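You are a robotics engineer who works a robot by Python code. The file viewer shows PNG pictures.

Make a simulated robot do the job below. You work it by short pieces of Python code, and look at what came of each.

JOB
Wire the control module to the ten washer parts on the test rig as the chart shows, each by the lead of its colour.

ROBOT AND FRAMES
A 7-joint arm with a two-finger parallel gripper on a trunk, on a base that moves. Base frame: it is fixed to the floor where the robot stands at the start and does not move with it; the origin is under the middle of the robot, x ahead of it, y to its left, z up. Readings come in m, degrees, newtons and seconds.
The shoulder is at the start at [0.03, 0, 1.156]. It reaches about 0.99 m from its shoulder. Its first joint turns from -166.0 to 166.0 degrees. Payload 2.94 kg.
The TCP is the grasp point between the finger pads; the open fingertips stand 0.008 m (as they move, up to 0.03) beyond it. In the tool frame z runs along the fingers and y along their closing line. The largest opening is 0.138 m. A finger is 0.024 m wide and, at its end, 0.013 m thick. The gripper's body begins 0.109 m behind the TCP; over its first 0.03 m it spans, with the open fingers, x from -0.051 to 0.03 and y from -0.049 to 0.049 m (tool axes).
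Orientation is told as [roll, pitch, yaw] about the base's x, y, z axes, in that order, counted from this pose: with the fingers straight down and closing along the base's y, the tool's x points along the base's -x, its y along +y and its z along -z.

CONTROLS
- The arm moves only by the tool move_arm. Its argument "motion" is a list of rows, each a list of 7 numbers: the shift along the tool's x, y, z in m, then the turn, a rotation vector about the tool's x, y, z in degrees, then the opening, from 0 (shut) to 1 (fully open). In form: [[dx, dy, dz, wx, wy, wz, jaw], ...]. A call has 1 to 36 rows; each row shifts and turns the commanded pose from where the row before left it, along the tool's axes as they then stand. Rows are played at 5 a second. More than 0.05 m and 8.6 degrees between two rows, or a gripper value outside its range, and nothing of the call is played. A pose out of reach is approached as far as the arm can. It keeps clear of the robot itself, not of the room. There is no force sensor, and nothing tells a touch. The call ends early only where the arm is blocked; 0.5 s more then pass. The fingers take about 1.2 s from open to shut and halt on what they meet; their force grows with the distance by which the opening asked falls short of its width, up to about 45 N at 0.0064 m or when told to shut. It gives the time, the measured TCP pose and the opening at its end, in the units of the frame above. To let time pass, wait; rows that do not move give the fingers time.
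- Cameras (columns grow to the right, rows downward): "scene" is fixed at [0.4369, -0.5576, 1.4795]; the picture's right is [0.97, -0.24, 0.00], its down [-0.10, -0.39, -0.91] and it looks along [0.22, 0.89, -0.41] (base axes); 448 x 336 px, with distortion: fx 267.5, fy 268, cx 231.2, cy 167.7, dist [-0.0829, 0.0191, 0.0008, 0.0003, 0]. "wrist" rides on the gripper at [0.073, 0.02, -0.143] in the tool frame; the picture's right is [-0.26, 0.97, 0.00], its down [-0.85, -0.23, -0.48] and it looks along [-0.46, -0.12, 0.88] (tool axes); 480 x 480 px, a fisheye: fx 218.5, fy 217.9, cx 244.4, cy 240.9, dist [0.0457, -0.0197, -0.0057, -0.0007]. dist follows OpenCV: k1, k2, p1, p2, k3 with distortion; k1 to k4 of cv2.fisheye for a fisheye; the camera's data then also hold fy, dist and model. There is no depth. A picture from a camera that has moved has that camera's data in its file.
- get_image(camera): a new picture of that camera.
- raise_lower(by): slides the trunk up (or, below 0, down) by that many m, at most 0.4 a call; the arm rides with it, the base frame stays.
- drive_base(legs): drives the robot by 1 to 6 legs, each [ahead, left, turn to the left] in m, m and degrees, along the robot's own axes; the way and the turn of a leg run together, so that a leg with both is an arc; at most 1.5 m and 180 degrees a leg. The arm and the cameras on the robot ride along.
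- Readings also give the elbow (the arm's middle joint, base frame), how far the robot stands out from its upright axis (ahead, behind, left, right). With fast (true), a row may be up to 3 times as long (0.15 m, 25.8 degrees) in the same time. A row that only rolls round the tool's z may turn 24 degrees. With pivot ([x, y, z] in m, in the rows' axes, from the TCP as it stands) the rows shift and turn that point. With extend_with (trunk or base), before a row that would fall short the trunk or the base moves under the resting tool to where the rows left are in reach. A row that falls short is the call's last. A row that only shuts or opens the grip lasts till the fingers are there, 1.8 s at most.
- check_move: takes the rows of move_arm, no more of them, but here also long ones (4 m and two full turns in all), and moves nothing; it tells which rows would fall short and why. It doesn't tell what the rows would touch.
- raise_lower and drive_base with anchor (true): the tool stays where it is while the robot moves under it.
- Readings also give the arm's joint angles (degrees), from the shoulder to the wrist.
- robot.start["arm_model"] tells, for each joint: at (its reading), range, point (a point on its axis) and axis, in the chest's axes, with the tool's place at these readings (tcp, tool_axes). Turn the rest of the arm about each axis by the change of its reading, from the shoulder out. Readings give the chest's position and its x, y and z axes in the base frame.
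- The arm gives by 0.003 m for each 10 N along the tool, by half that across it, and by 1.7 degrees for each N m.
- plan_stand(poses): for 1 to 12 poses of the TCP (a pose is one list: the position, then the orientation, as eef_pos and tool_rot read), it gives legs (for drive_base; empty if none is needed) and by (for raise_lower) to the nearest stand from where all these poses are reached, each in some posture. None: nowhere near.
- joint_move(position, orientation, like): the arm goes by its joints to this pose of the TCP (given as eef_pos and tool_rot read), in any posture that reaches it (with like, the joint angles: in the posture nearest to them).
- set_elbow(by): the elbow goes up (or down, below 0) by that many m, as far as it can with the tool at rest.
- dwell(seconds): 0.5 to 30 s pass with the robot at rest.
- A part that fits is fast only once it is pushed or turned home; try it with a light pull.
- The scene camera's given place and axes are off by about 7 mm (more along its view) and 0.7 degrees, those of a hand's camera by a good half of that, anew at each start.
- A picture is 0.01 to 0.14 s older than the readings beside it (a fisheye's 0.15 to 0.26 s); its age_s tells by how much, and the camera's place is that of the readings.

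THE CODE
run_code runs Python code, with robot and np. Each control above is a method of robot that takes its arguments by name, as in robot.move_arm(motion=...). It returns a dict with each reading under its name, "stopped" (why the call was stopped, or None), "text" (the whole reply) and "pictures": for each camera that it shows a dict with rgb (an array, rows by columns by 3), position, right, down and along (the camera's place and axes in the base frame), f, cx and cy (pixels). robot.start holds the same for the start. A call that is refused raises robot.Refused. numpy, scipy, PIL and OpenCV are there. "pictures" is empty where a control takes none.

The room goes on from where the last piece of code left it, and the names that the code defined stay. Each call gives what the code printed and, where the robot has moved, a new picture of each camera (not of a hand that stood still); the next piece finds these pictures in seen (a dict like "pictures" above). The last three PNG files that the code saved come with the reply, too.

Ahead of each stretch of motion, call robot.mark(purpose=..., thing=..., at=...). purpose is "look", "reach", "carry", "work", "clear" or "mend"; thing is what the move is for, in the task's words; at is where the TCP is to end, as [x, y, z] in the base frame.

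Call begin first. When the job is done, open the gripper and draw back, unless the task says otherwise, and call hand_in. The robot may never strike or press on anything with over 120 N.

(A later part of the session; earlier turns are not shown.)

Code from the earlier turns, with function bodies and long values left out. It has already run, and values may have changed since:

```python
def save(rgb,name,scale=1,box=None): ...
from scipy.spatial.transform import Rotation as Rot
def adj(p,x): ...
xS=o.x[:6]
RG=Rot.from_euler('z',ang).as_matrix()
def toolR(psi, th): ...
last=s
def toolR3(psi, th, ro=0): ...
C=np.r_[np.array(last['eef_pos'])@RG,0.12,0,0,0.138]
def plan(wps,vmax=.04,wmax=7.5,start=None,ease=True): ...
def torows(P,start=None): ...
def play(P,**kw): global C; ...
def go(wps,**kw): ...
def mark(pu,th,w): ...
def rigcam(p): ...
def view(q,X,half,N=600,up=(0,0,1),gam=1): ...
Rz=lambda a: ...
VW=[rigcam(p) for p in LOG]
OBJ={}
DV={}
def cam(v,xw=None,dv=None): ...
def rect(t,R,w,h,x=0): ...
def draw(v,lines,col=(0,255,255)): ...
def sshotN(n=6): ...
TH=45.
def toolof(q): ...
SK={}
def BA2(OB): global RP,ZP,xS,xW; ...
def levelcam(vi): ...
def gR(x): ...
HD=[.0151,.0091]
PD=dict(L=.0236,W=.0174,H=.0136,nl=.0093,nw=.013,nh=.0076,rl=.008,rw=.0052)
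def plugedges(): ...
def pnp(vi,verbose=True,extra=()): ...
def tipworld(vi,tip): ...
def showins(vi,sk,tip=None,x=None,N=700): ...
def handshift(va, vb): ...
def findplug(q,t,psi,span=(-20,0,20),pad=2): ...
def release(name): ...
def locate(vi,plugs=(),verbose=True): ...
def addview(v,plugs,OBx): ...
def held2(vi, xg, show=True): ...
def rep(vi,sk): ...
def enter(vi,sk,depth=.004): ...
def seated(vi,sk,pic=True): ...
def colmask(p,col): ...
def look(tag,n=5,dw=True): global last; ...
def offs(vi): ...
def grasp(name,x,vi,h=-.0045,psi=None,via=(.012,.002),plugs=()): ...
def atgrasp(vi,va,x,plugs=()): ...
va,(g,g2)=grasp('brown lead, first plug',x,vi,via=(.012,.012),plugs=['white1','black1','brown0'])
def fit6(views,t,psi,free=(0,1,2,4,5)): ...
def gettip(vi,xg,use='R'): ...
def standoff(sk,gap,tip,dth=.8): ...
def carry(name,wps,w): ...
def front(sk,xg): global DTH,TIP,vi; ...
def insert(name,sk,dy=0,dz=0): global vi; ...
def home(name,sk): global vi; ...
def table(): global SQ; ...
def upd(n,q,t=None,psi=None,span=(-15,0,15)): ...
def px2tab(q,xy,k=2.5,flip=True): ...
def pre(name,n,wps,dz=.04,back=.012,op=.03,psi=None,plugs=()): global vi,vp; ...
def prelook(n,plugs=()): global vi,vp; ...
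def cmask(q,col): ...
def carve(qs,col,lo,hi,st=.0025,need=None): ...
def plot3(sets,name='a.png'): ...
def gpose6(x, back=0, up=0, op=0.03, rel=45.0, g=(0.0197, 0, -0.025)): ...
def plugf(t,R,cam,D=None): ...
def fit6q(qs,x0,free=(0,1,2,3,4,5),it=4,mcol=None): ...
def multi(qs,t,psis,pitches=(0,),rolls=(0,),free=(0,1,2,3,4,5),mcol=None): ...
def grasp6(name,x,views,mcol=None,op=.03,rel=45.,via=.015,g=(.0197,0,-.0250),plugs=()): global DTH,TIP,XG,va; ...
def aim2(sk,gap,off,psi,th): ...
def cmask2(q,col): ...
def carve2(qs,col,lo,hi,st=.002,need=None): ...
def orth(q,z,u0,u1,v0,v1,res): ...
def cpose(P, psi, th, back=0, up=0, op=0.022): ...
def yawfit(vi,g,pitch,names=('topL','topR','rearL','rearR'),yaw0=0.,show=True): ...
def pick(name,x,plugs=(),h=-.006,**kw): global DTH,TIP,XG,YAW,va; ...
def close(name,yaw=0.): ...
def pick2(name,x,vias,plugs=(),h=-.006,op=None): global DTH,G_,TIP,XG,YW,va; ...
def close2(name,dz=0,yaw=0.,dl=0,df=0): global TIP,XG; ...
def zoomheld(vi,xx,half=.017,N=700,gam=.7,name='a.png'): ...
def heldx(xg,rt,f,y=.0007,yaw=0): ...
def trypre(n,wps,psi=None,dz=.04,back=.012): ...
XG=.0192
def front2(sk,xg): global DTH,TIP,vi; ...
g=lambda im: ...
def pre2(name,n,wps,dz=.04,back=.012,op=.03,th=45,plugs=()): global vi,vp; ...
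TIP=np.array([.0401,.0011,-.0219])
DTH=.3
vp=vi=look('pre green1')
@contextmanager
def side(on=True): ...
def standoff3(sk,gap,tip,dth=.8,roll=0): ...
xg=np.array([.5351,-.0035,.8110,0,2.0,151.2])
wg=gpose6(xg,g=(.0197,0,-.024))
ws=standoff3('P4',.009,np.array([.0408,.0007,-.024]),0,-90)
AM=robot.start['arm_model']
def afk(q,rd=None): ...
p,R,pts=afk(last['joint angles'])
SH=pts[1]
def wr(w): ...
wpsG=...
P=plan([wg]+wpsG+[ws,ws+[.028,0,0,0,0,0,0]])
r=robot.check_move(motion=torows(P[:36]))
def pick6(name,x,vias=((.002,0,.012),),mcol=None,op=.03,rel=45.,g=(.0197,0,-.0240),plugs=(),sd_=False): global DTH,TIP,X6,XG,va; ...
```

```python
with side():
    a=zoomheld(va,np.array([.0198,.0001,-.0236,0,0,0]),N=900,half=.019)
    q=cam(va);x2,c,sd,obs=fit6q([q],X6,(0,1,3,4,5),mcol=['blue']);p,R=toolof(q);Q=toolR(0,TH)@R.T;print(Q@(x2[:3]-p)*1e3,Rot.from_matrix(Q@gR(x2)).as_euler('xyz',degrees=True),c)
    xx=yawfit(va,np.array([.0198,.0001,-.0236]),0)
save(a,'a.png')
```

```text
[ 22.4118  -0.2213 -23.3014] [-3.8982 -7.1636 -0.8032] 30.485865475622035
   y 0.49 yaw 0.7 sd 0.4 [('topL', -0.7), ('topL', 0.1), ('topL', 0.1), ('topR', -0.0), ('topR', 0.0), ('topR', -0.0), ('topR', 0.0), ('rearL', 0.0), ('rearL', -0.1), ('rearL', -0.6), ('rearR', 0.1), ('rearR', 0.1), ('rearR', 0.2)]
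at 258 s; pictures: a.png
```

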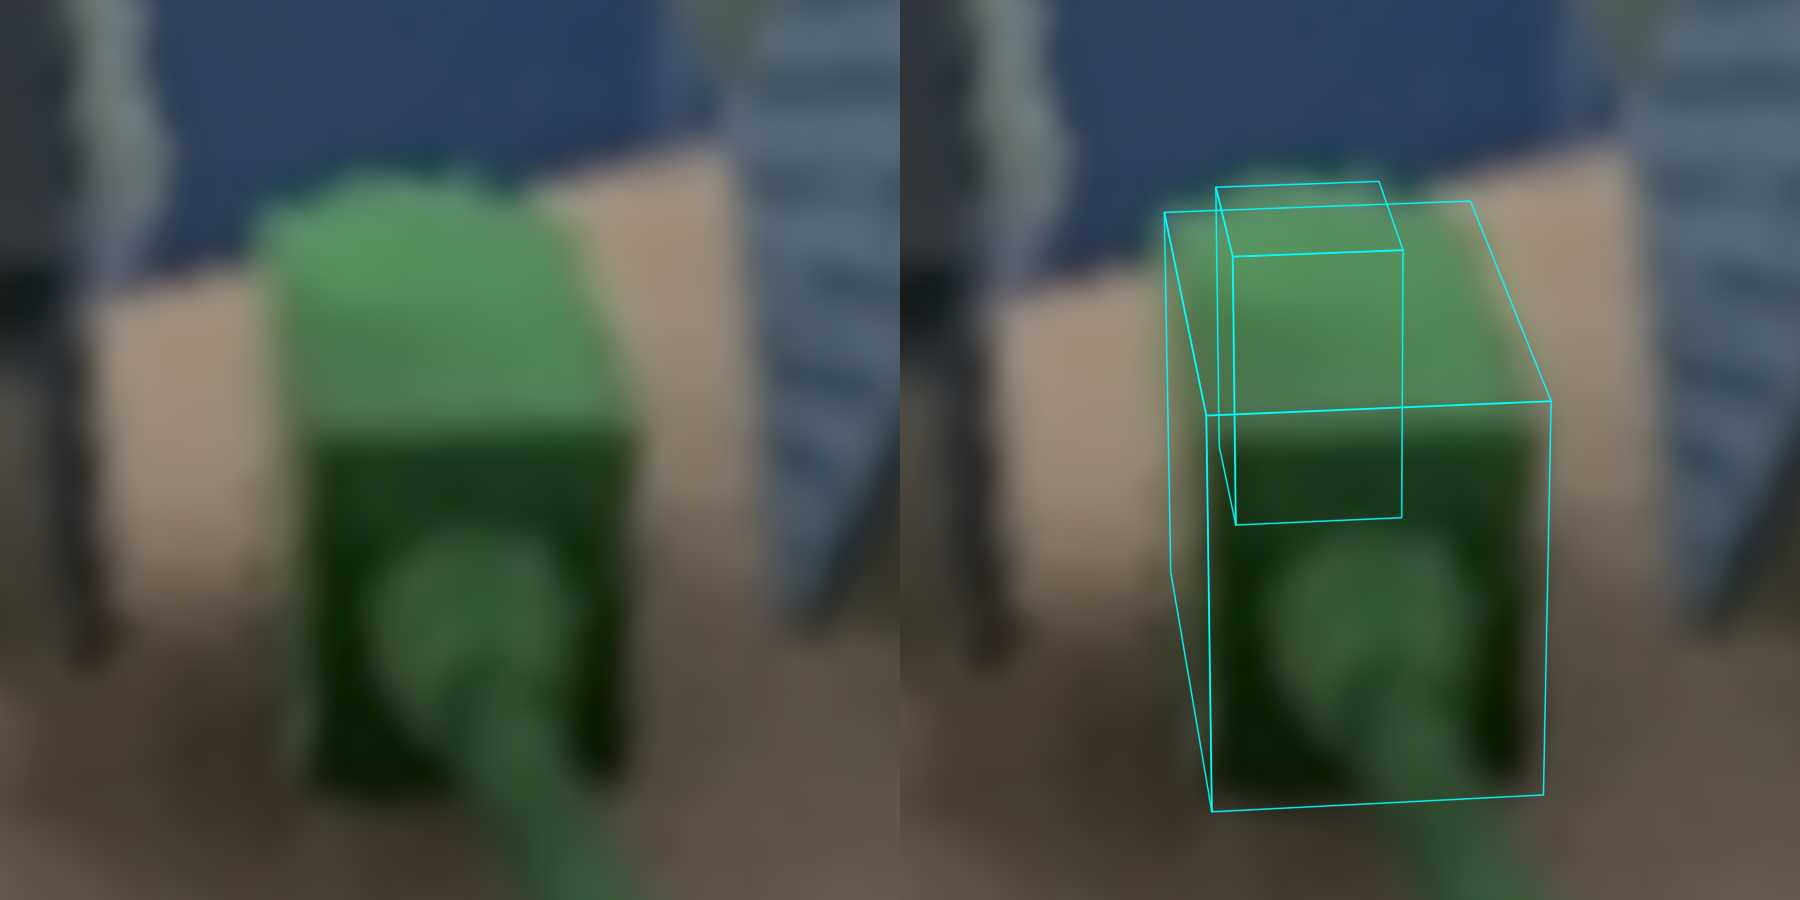

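```python
XG=.0205;DTH=-.3;TIP=np.array([XG+.0211,.0007,-.0238])
close2('green lead',yaw=.4)
w=standoff3('P4',.010,TIP,DTH+1,-90)
a=w+[-.022,0,0,0,0,0,0];P=np.vstack([plan(wpsG+[a],vmax=.035),plan([w],vmax=.012,start=a,ease=False)]);print(len(P))
mark('carry','green lead',w);play(P)
vi=look('front P4');pnp(vi);rep(vi,'P4')
with side(): a=zoomheld(vi,np.array([XG,.0007,-.0236,0,DTH+1,0]),N=900,half=.019)
save(a,'a.png');save(VW[vi]['rgb'][::-1,::-1],'b.png',2);save(table(),'c.png')
```

```text
t 259.2 stop None rig [ 0.5507 -0.0153  0.8359] rot [-0.1, -42.9, 163.4] op 0.014 q [12.6, 77.5, -43.4, 65.1, -148.0, -94.3, -26.9]
   err mm,deg [ 3.4 -0.4  1. ] [ 0.02 -0.12  0.33]
opening 0.014
35
t 266.6 stop None rig [0.841  0.3664 0.9069] rot [-90.2, 0.0, 57.5] op 0.014 q [-73.9, 105.5, -69.3, 77.5, -17.4, 41.3, 36.4]
   err mm,deg [ 3.2  0.3 -0.5] [-0.14 -0.14  0.4 ]
pnp ['P2', 'door'] rms 0.04 off [ 2.78 -0.01  2.61] [-0.24 -0.19  0.42]
   TIP [-8.85 -0.71  2.85]
at 267 s; pictures: scene, wrist, a.png, b.png, c.png
```

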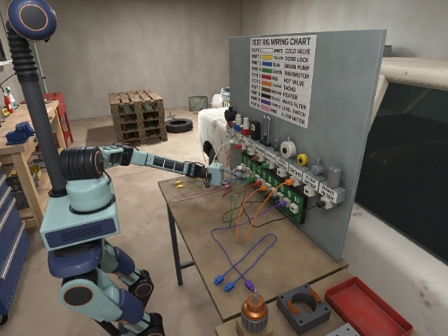

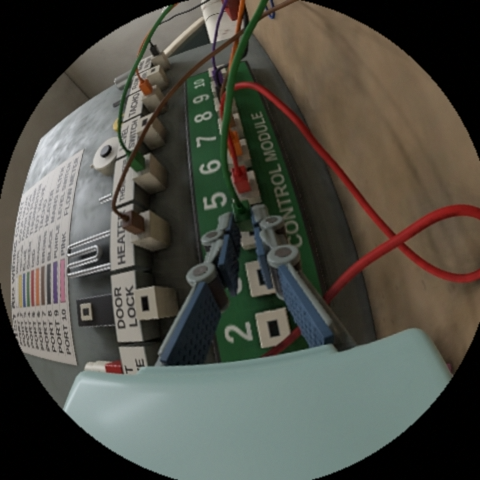

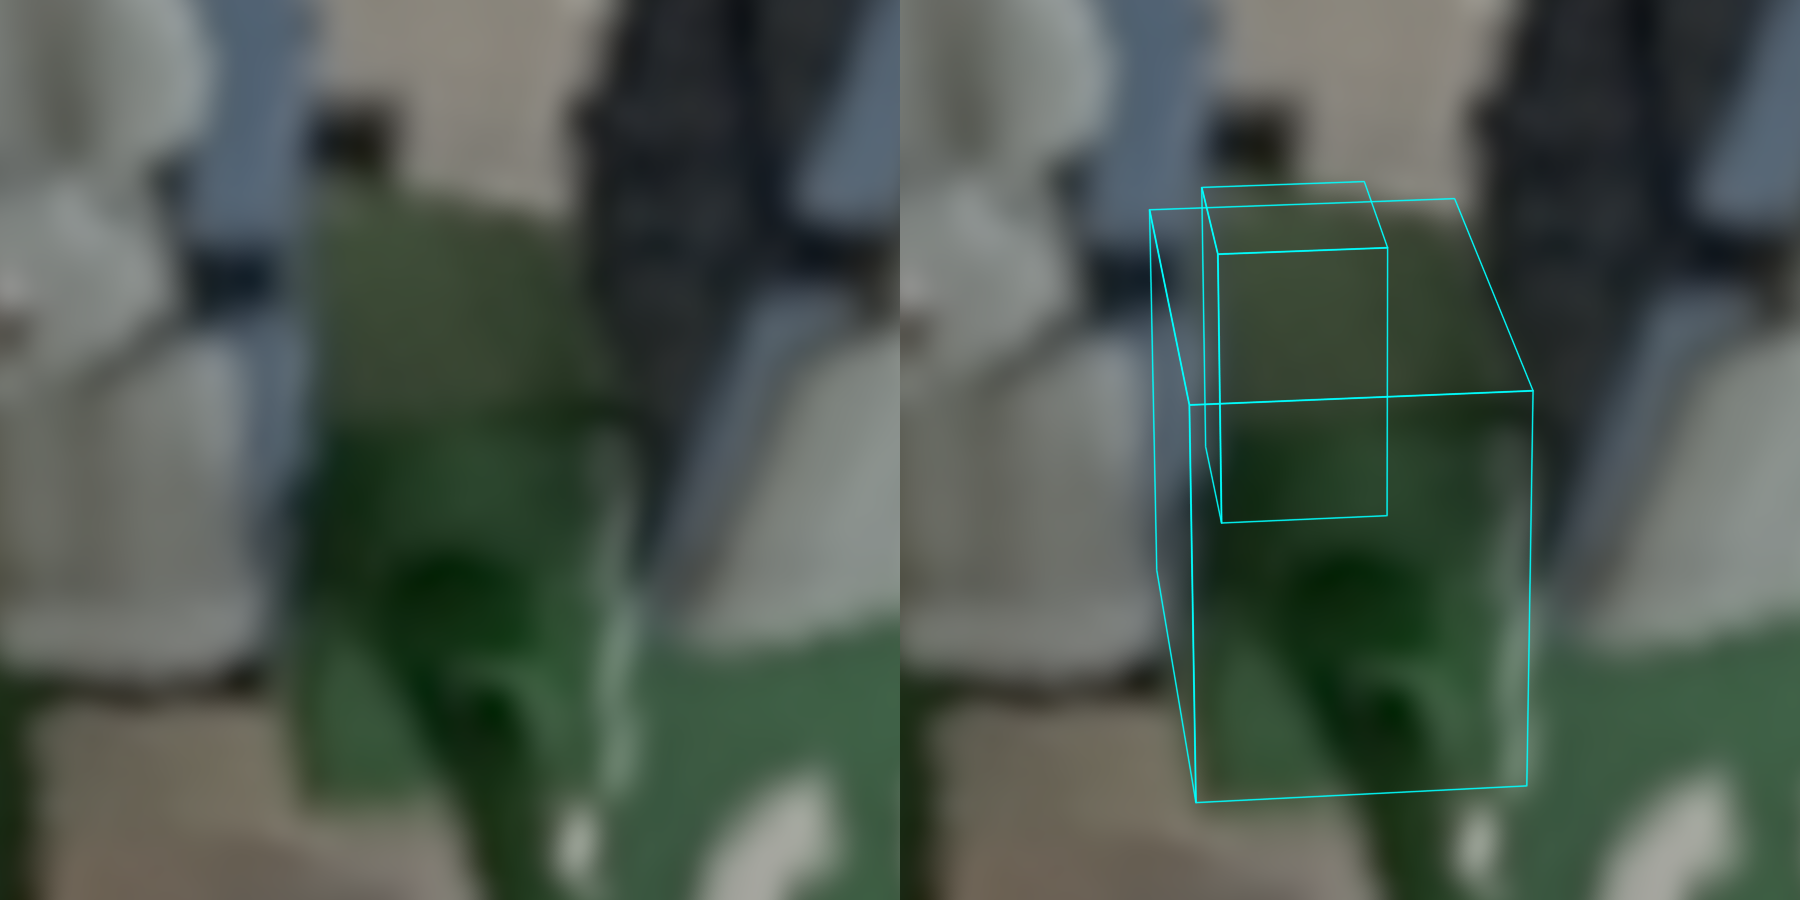

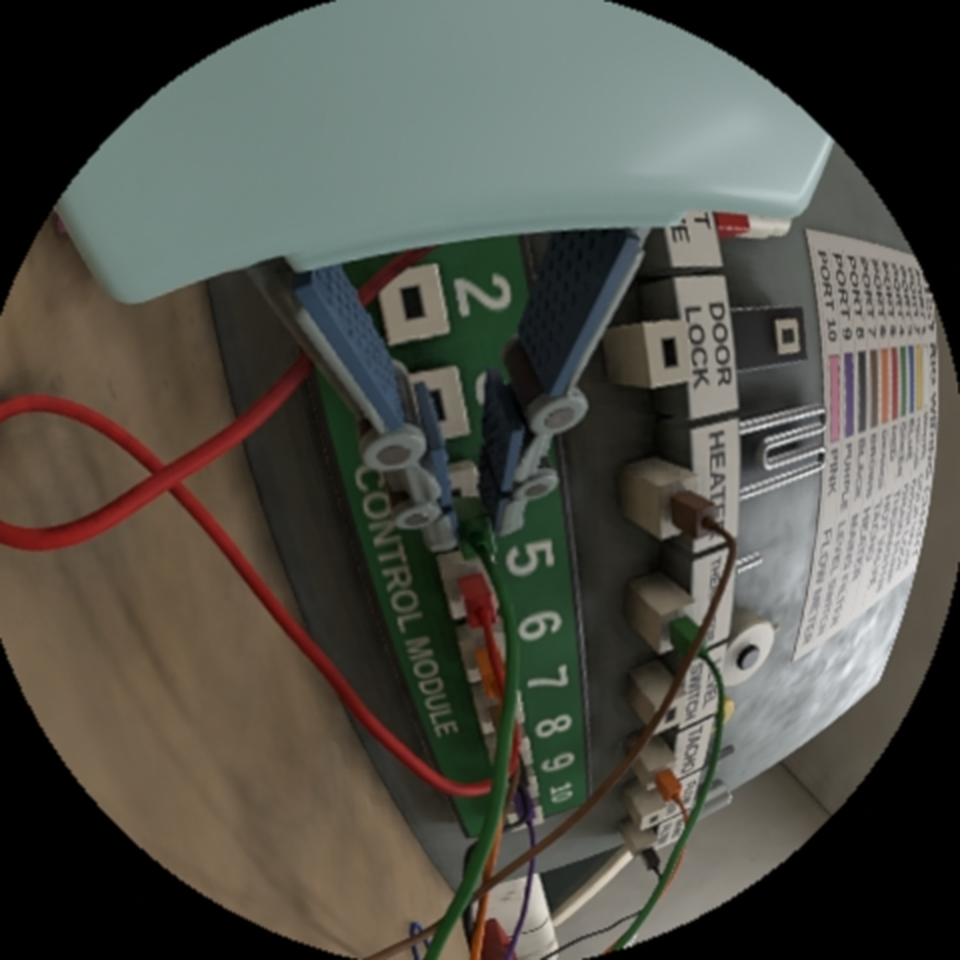

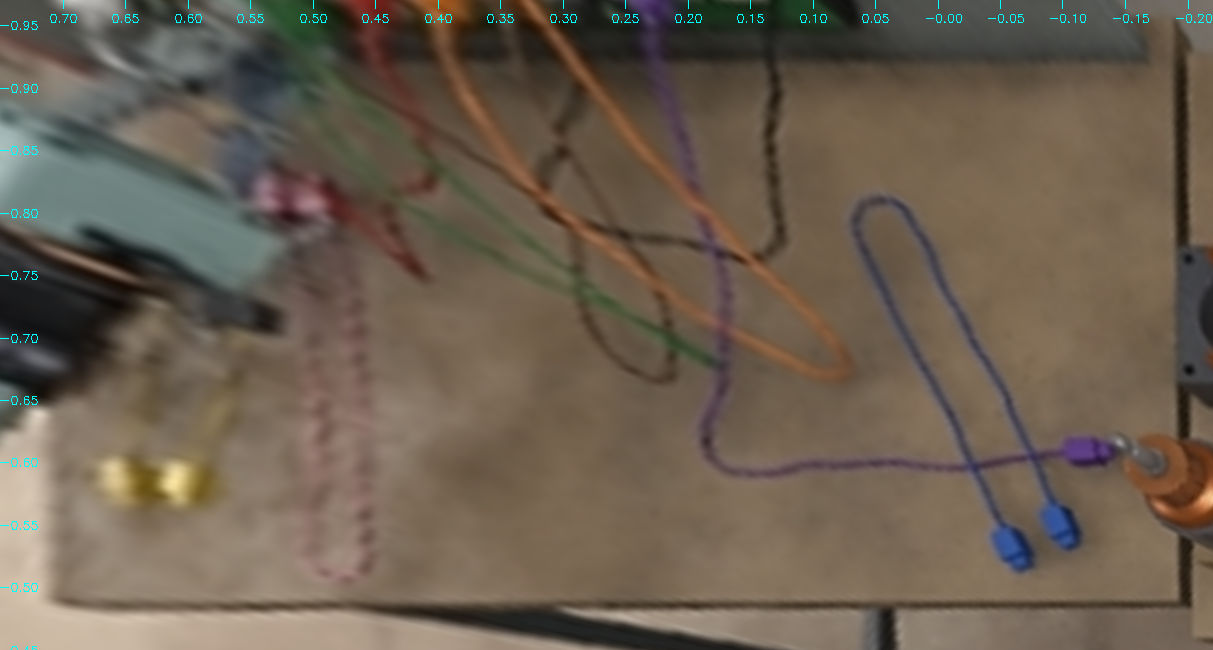

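```python
TIP=np.array([XG+.0211,.0007,-.0240]);DTH=0.
q=cam(vi);v=view(q,SK['P4']+[0,.004,0],.022,900,gam=.7);raw=v['rgb'].copy()
im=draw(v,[rect(SK['P4'],np.eye(3),*HD),rect(SK['P4'],np.eye(3),.032,.027)]);v['rgb']=im
im=draw(v,[rect(tipworld(vi,TIP),np.eye(3),PD['nw'],PD['nh']),rect(tipworld(vi,TIP)-[PD['nl'],0,0],np.eye(3),PD['W'],PD['H'])],(255,255,0))
save(np.hstack([raw,im]),'a.png')
s1=seated(vi,'therm');s2=seated(vi,'heater');s3=seated(vi,'P5');
v=view(q,SK['P2']+[0,-.02,0],.055,400,gam=.7);raw=v['rgb'].copy();im=draw(v,[rect(SK[k],np.eye(3),*d) for k in('P2','P3') for d in(HD,(.032,.027))])
save(np.vstack([np.hstack([s1,s2]),np.hstack([s3,raw,im])]),'c.png')
```

```text
seat therm gap mm [-2.4] +- [0.2] 139
seat heater gap mm [-1.6] +- [0.1] 82
seat P5 gap mm [-0.1] +- [0.3] 69
at 267 s; pictures: a.png, c.png
```

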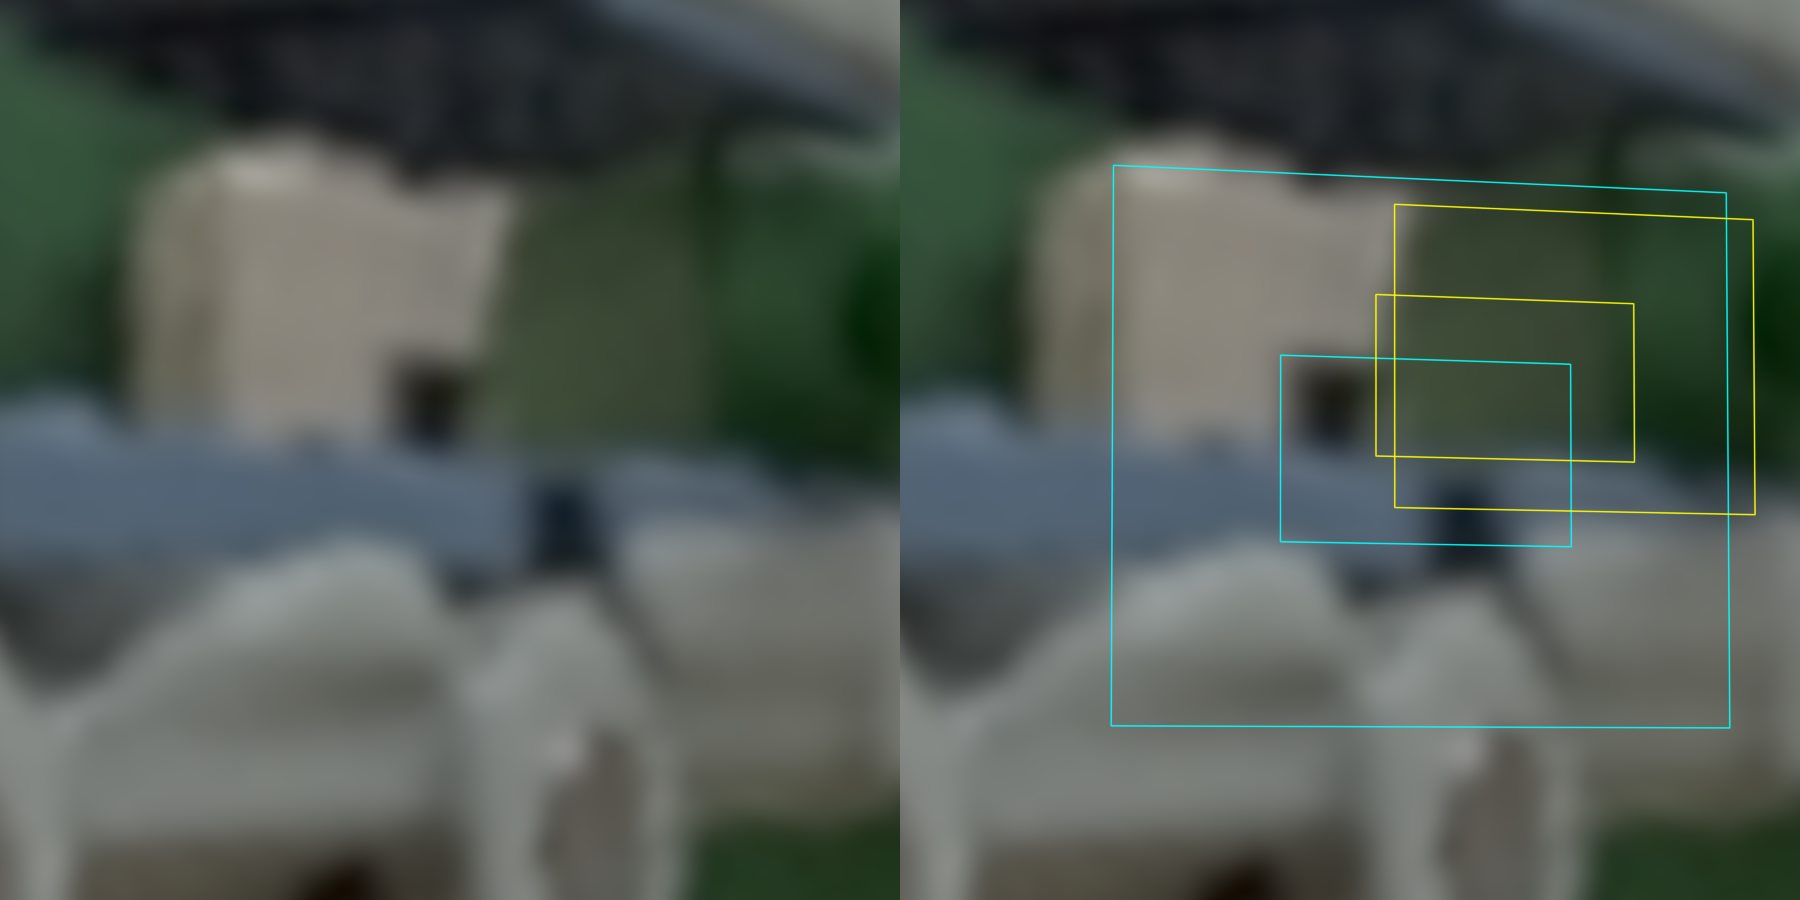

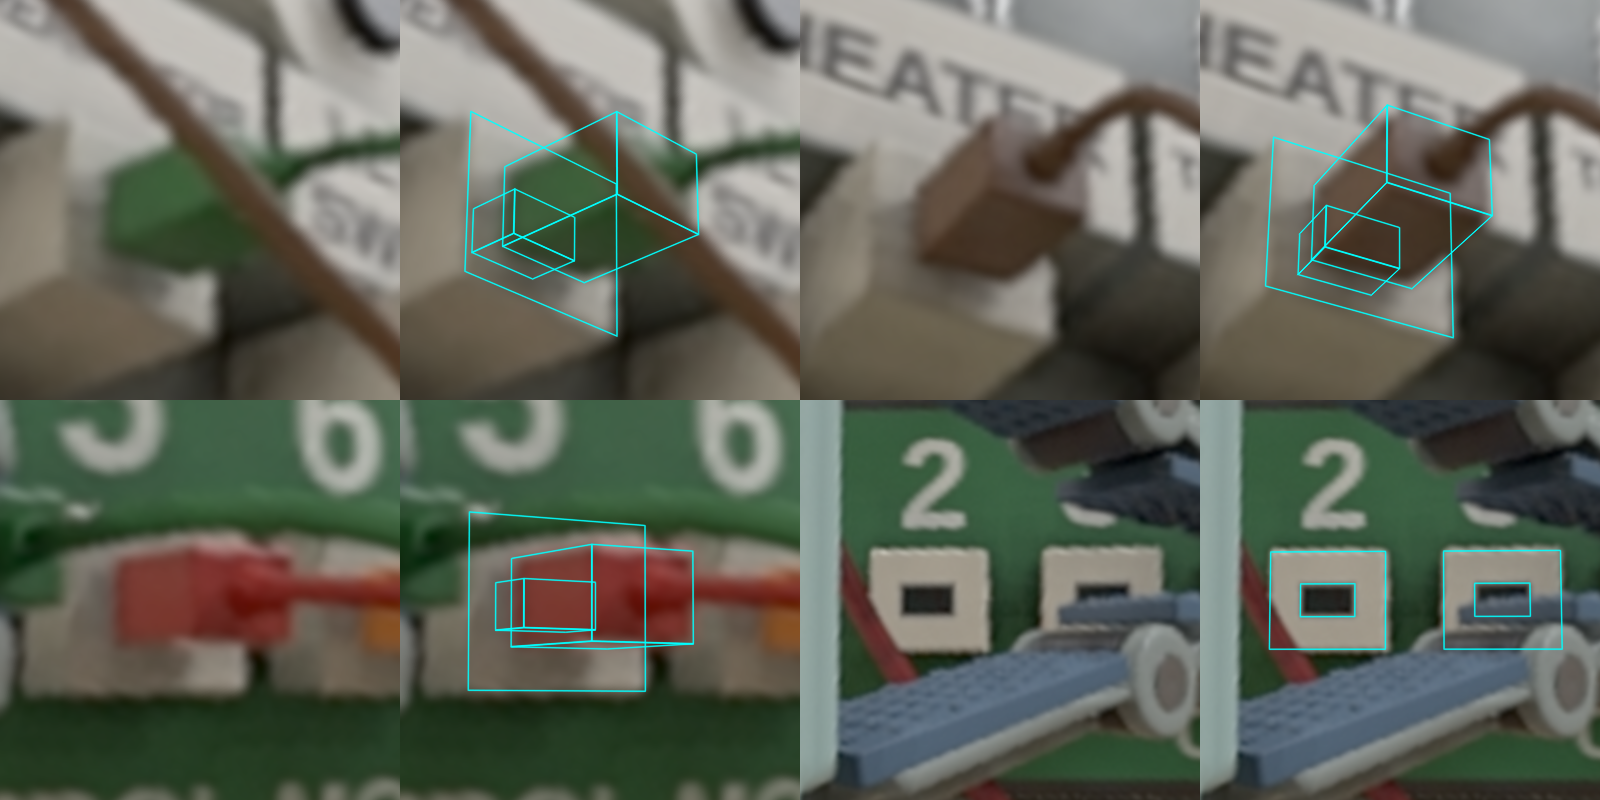

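```python
ok=insert('green lead','P4')
```

```text
t 268.4 stop None rig [0.8547 0.3686 0.9043] rot [-90.1, -0.1, 56.2] op 0.014 q [-70.5, 105.4, -69.4, 72.2, -17.4, 44.7, 35.2]
   err mm,deg [ 0.3  1.1 -0.3] [-0.   -0.14 -0.2 ]
pnp ['P2', 'door'] rms 0.03 off [-0.79 -0.02  2.76] [-0.22 -0.18 -0.23]
   TIP [ 3.67 -0.48  0.14]
t 269.7 stop None rig [0.8598 0.369  0.9053] rot [-90.3, -0.1, 55.1] op 0.014 q [-68.4, 105.3, -69.3, 68.8, -17.3, 47.1, 34.3]
   err mm,deg [-7.   1.5  0.7] [-0.14 -0.28 -1.3 ]
pnp ['P2', 'door'] rms 0.04 off [-7.28  0.6   2.75] [-0.28 -0.21 -1.32]
   TIP [ 9.05 -0.65  0.17]
t 271.0 stop None rig [0.8596 0.3677 0.9046] rot [-90.0, 0.0, 56.4] op 0.014 q [-69.9, 105.3, -69.5, 71.5, -17.7, 44.5, 35.1]
   err mm,deg [3.4 0.2 0. ] [-0.  0. -0.]
pnp ['P2', 'door'] rms 0.04 off [ 2.61 -0.08  2.84] [-0.13 -0.14  0.02]
   TIP [ 9.04 -0.35  0.14]
rearTop 3.75 (snr 3) bottom 5.15 (1) front/nose 3.00 (5) frontR 3.10 (12); nose-front 0.46
HOLDS
at 272 s; pictures: scene, wrist, a.png
```

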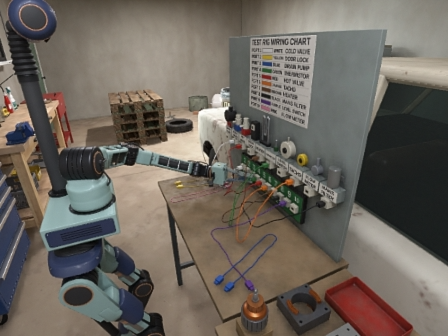

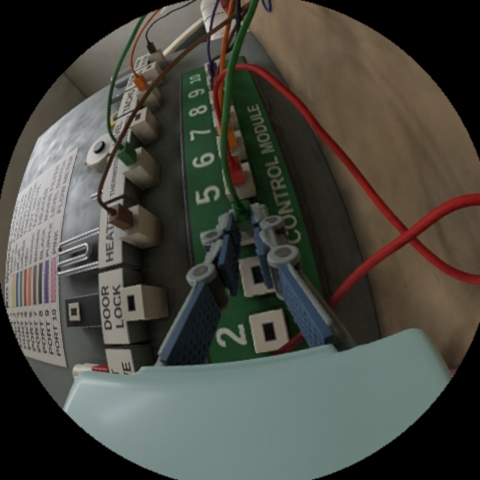

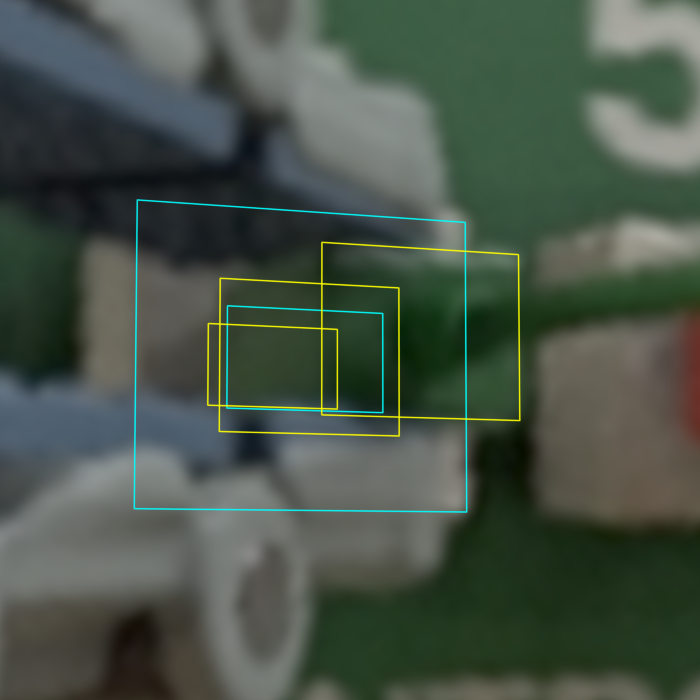

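```python
w=C.copy();w[6]=.027;w[0]+=.002;mark('clear','green lead',w+[-.04,.02,0,0,0,0,0]);play([w,w])
a=w+[-.04,.022,.003,0,0,0,0]
wp=np.array([.722,.470,.885,13,45,0,.006])
P=plan([a,[.745,.395,.935,0,45,-80,.02],[.69,.435,.94,5,45,-35,.012],wp]);print(len(P),min(np.linalg.norm(wr(w)-SH) for w in P))
r=robot.check_move(motion=torows(P));print(r['text'])
if 'every row' in r['text']:
    mark('reach','pink lead',wp);play(P);x=prelook('pink1',['pink0']);save(table(),'c.png')
```

```text
t 272.2 stop None rig [0.8611 0.3687 0.9027] rot [-90.0, 0.1, 56.4] op 0.0266 q [-69.4, 105.5, -69.6, 70.9, -17.7, 44.7, 35.1]
   err mm,deg [ 2.8  1.1 -1.9] [-0.07  0.07 -0.  ]
16 0.379140832156884
every row is in reach
t 276.0 stop None rig [0.721  0.4709 0.8841] rot [-0.2, -45.2, 24.7] op 0.0058 q [-62.4, 50.0, -39.4, 125.0, -13.4, -29.9, 46.7]
   err mm,deg [-1.   0.9 -0.9] [-0.09 -0.23  0.16]
loc ['pink0'] [[0.3, 0.1]] off [0.24 1.73 0.65] [ 0.01 -0.19  0.31]
pink1 [0.8102 0.494  8.4812] 204 [0.0002 0.0001 0.5311]
  6dof [ 0.8099  0.4934  0.8088 -5.1921  2.773   9.5859] 159
at 277 s; pictures: scene, wrist, a.png, b.png, c.png
```

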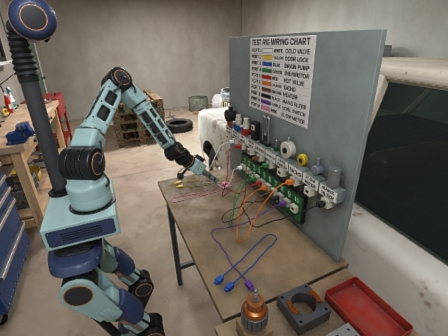

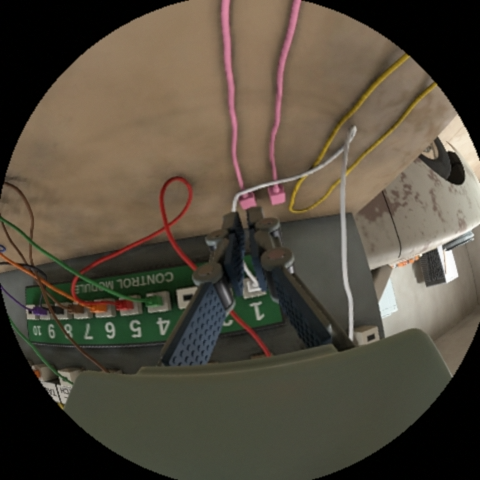

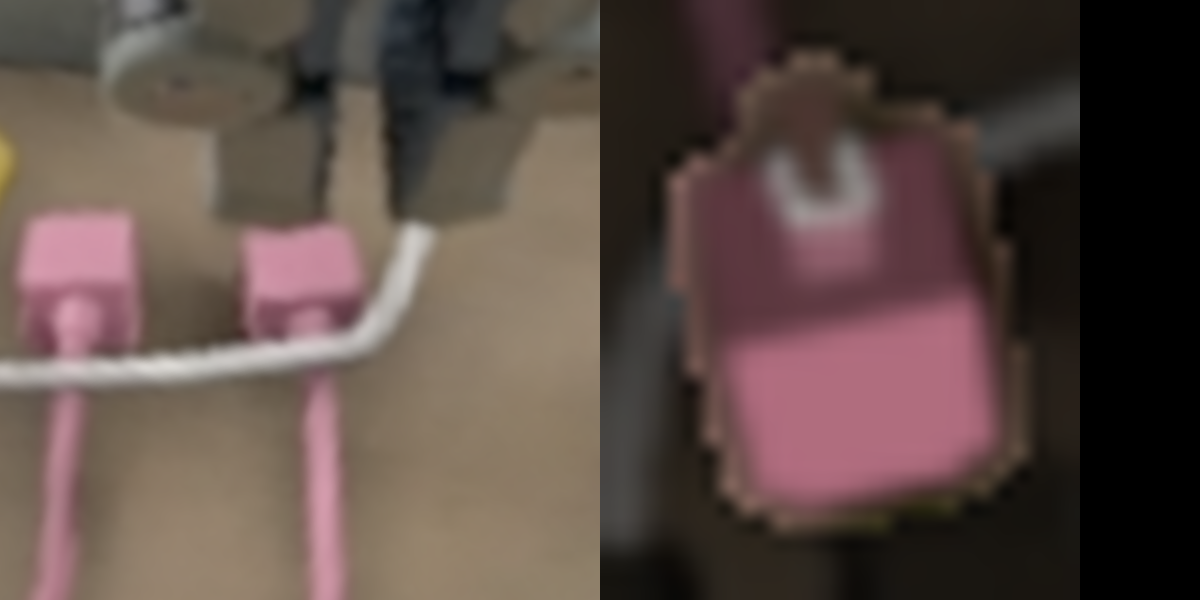

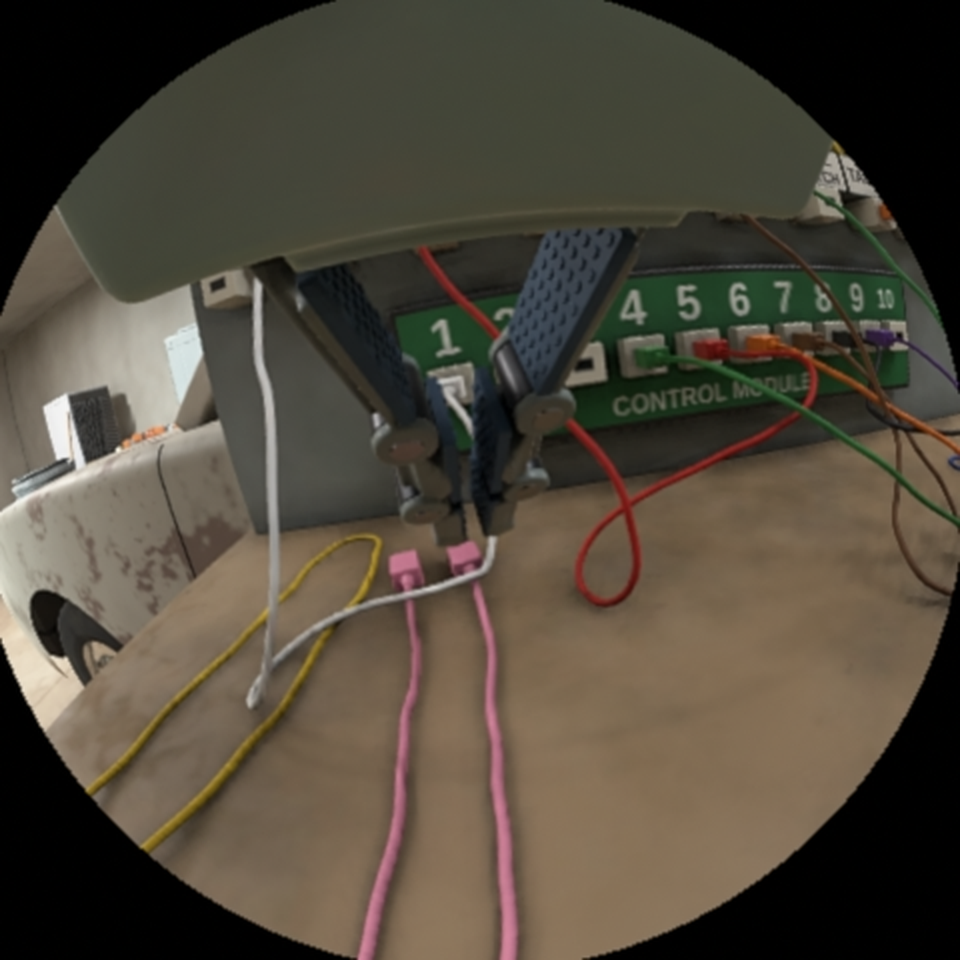

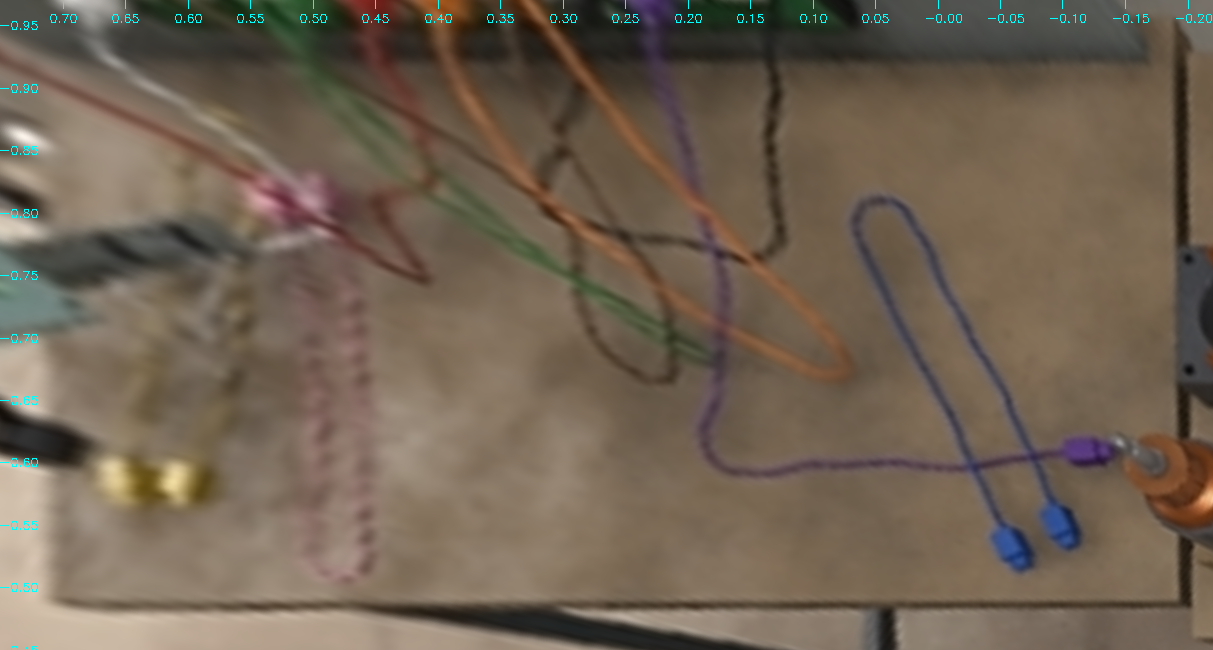

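```python
pnp(vp)
q=cam(vp);sets=[]
G=carve2([q,SQ,cam(79)],'white',(.68,.42,.80),(.86,.68,.93),.002,need=3);sets.append((G,(255,255,255)))
G2=carve2([q,cam(79),cam(76)],'red',(.68,.25,.80),(.86,.52,1.03),.002,need=3);sets.append((G2,(220,0,0)))
plot3(sets+[([OBJ['pink0']['t'],OBJ['pink1']['t']],(255,0,255))],'c.png')
save(np.hstack([view(q,[.80,.49,.84],.08,650,gam=.7)['rgb'],view(SQ,[.80,.49,.84],.08,650,gam=.7)['rgb'],view(cam(79),[.80,.49,.84],.08,650,gam=.7)['rgb']]),'a.png')
```

```text
no holes
at 277 s; pictures: c.png, a.png
```

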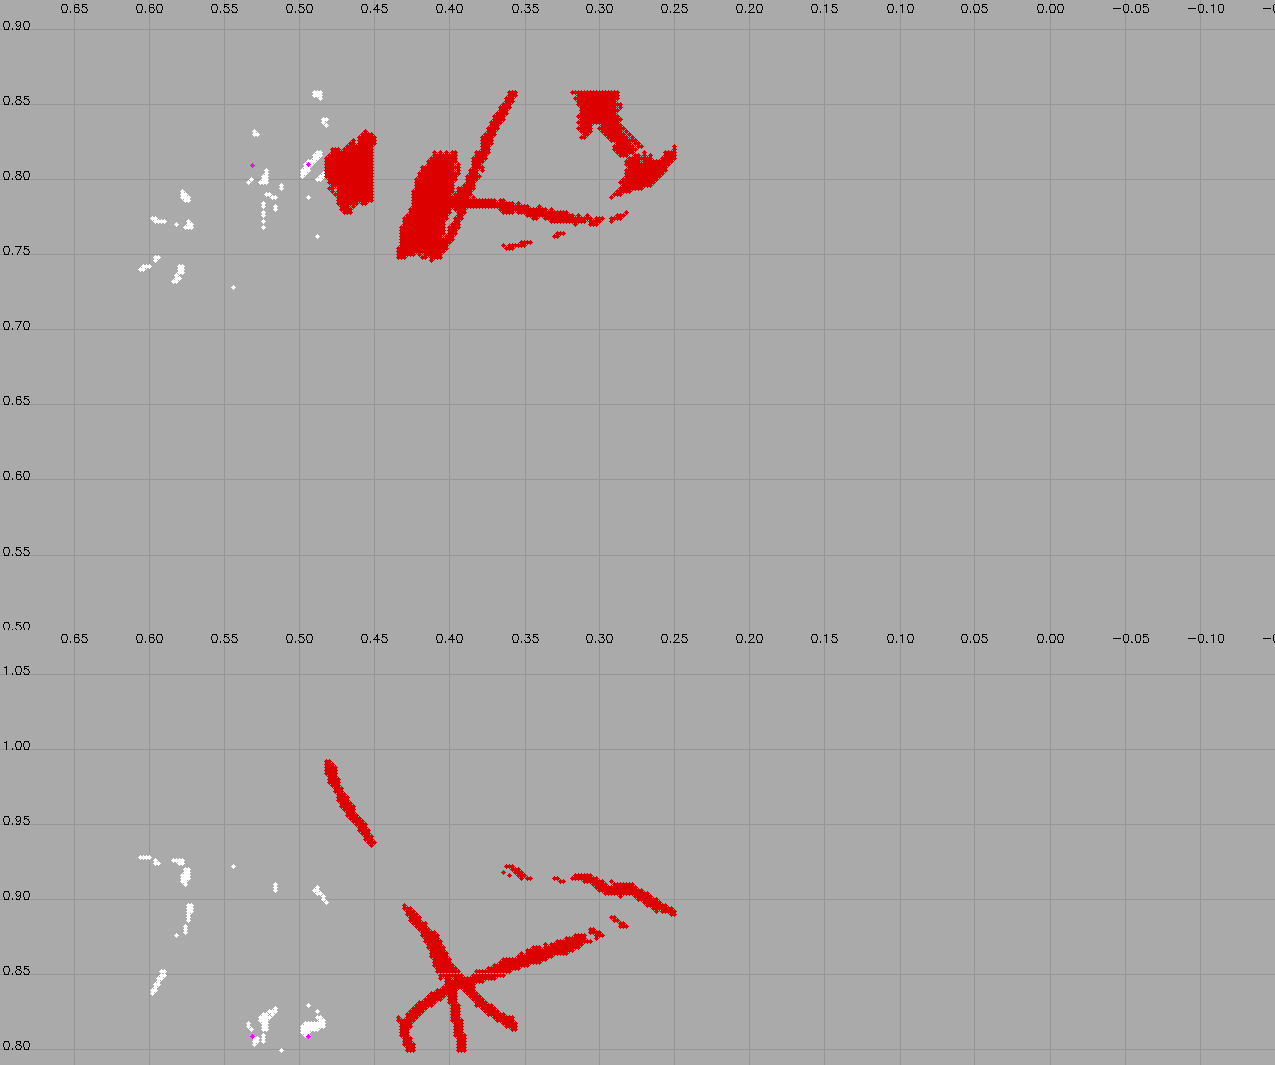

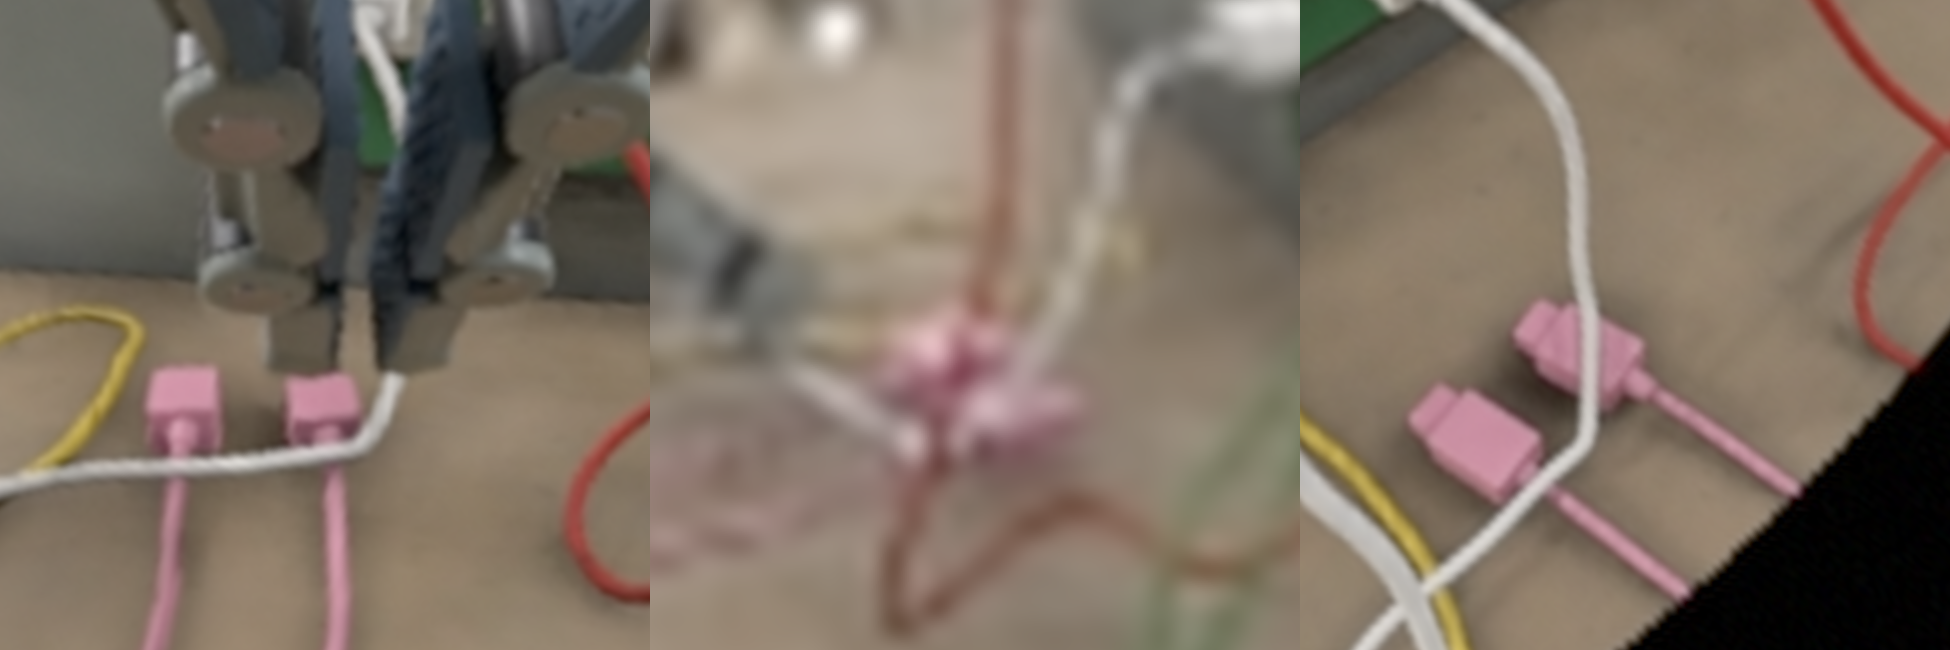

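```python
locate(vp,['pink0']);x6,c,sd,obs=multi([cam(vp)],[.8105,.494,ZP],(10,),free=(0,1,5),mcol=['white'])
xg=np.r_[x6[:2],ZP,0,0,11.];off=offs(vp);off[2]=.0008
wg=gpose6(xg-np.r_[off,0,0,0],op=.027,g=(.0197,0,-.024));R=Rz(11.)
def rel(b,l,u,op): a=wg.copy();a[:3]+=R@[-b,l,u];a[6]=op;return a
W=[rel(.03,-.050,.024,.003),rel(-.002,-.049,.016,.003),rel(-.005,-.02,.015,.010),rel(-.003,.007,.016,.027)]
mark('reach','pink lead',W[-1]);go(W,vmax=.016)
vp=vi=look('pre2 pink1');locate(vi,[]);q=cam(vi)
save(np.hstack([view(q,xg[:3],.05,700,gam=.7)['rgb'],view(adj(rigcam(sshotN(4)),xS),xg[:3],.08,700,gam=.7)['rgb']]),'a.png');save(q['rgb'][::-1,::-1],'b.png',2)
```

```text
loc ['pink0'] [[0.3, 0.1]] off [0.24 1.73 0.65] [ 0.01 -0.19  0.31]
    [ 0.8095  0.4935  0.8088  0.      0.     15.0281] 79.6
t 279.3 stop None rig [0.7933 0.4958 0.8483] rot [-0.1, -44.9, 22.7] op 0.0269 q [-55.6, 58.3, -35.3, 108.3, -14.6, -22.1, 50.5]
   err mm,deg [1.8 0.4 0.3] [-0.09  0.08  0.23]
Traceback (most recent call last):
  File "code144", line 7, in <module>
    vp=vi=look('pre2 pink1');locate(vi,[]);q=cam(vi)
                             ~~~~~~^^^^^^^
  File "code36", line 9, in locate
    o=least_squares(lambda d:np.r_[((proj(cam(vi,dv=d),X)-U)/sg).ravel(),d[:3]/.002,d[3:]/.0007],np.zeros(6),x_scale=.001,loss='soft_l1',f_scale=2);DV[vi]=o.x
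  File "code36", line 9, in <lambda>
    o=least_squares(lambda d:np.r_[((proj(cam(vi,dv=d),X)-U)/sg).ravel(),d[:3]/.002,d[3:]/.0007],np.zeros(6),x_scale=.001,loss='soft_l1',f_scale=2);DV[vi]=o.x
                                     ~~~~^^^^^^^^^^^^^^^^
  File "code2", line 27, in proj
    return np.c_[x*p['f']+p['cx'],y*p['fy']+p['cy']].reshape(sh+(2,))
           ~~~~~~~~~~~~~~~~~~~~~~~~~~~~~~~~~~~~~~~~~~~~~~~~~^^^^^^^^^
ValueError: cannot reshape array of size 0 into shape (2,)
at 280 s; pictures: scene, wrist
```

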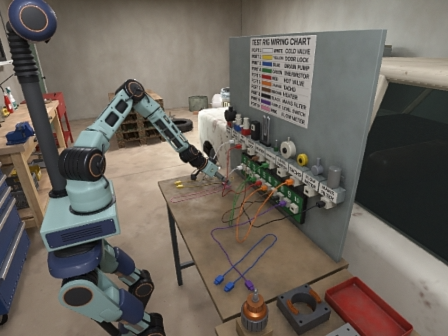

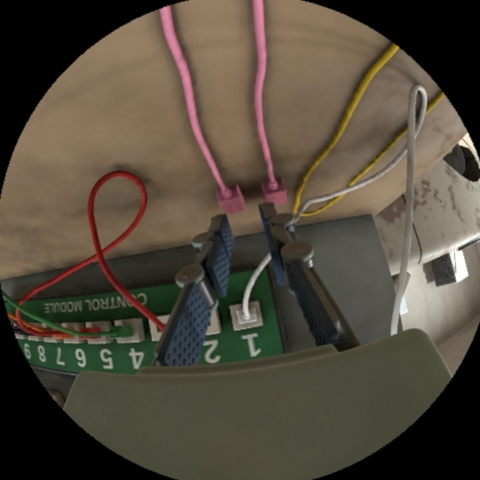

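```python
locate(vi,['pink0']);q=cam(vi)
x6,c,sd,obs=multi([q],[.8095,.4935,ZP],(10,16),free=(0,1,3,4,5));print(sd)
x0,c0,sd0,obs0=multi([q],OBJ['pink0']['t'],(8,),free=(0,1,3,4,5))
save(np.hstack([view(q,xg[:3]+[0,.015,0],.05,700,gam=.7)['rgb'],obs[0].pic(700)[:,700:]]),'a.png');save(q['rgb'][::-1,::-1],'b.png',2)
```

```text
loc ['pink0'] [[-0.2, 0.2]] off [ 1.54 -0.34  1.65] [-0.   -0.12  0.16]
    [ 0.8108  0.4922  0.8088 -0.7568 -1.398   5.4598] 59.6
    [  0.8202   0.4929   0.8088   3.8478 -23.5444  19.8982] 79.9
[0.0003 0.0001 0.6891 0.6474 0.435 ]
    [ 0.8045  0.5293  0.8088  1.7835 11.1783  5.4754] 72.2
at 280 s; pictures: a.png, b.png
```

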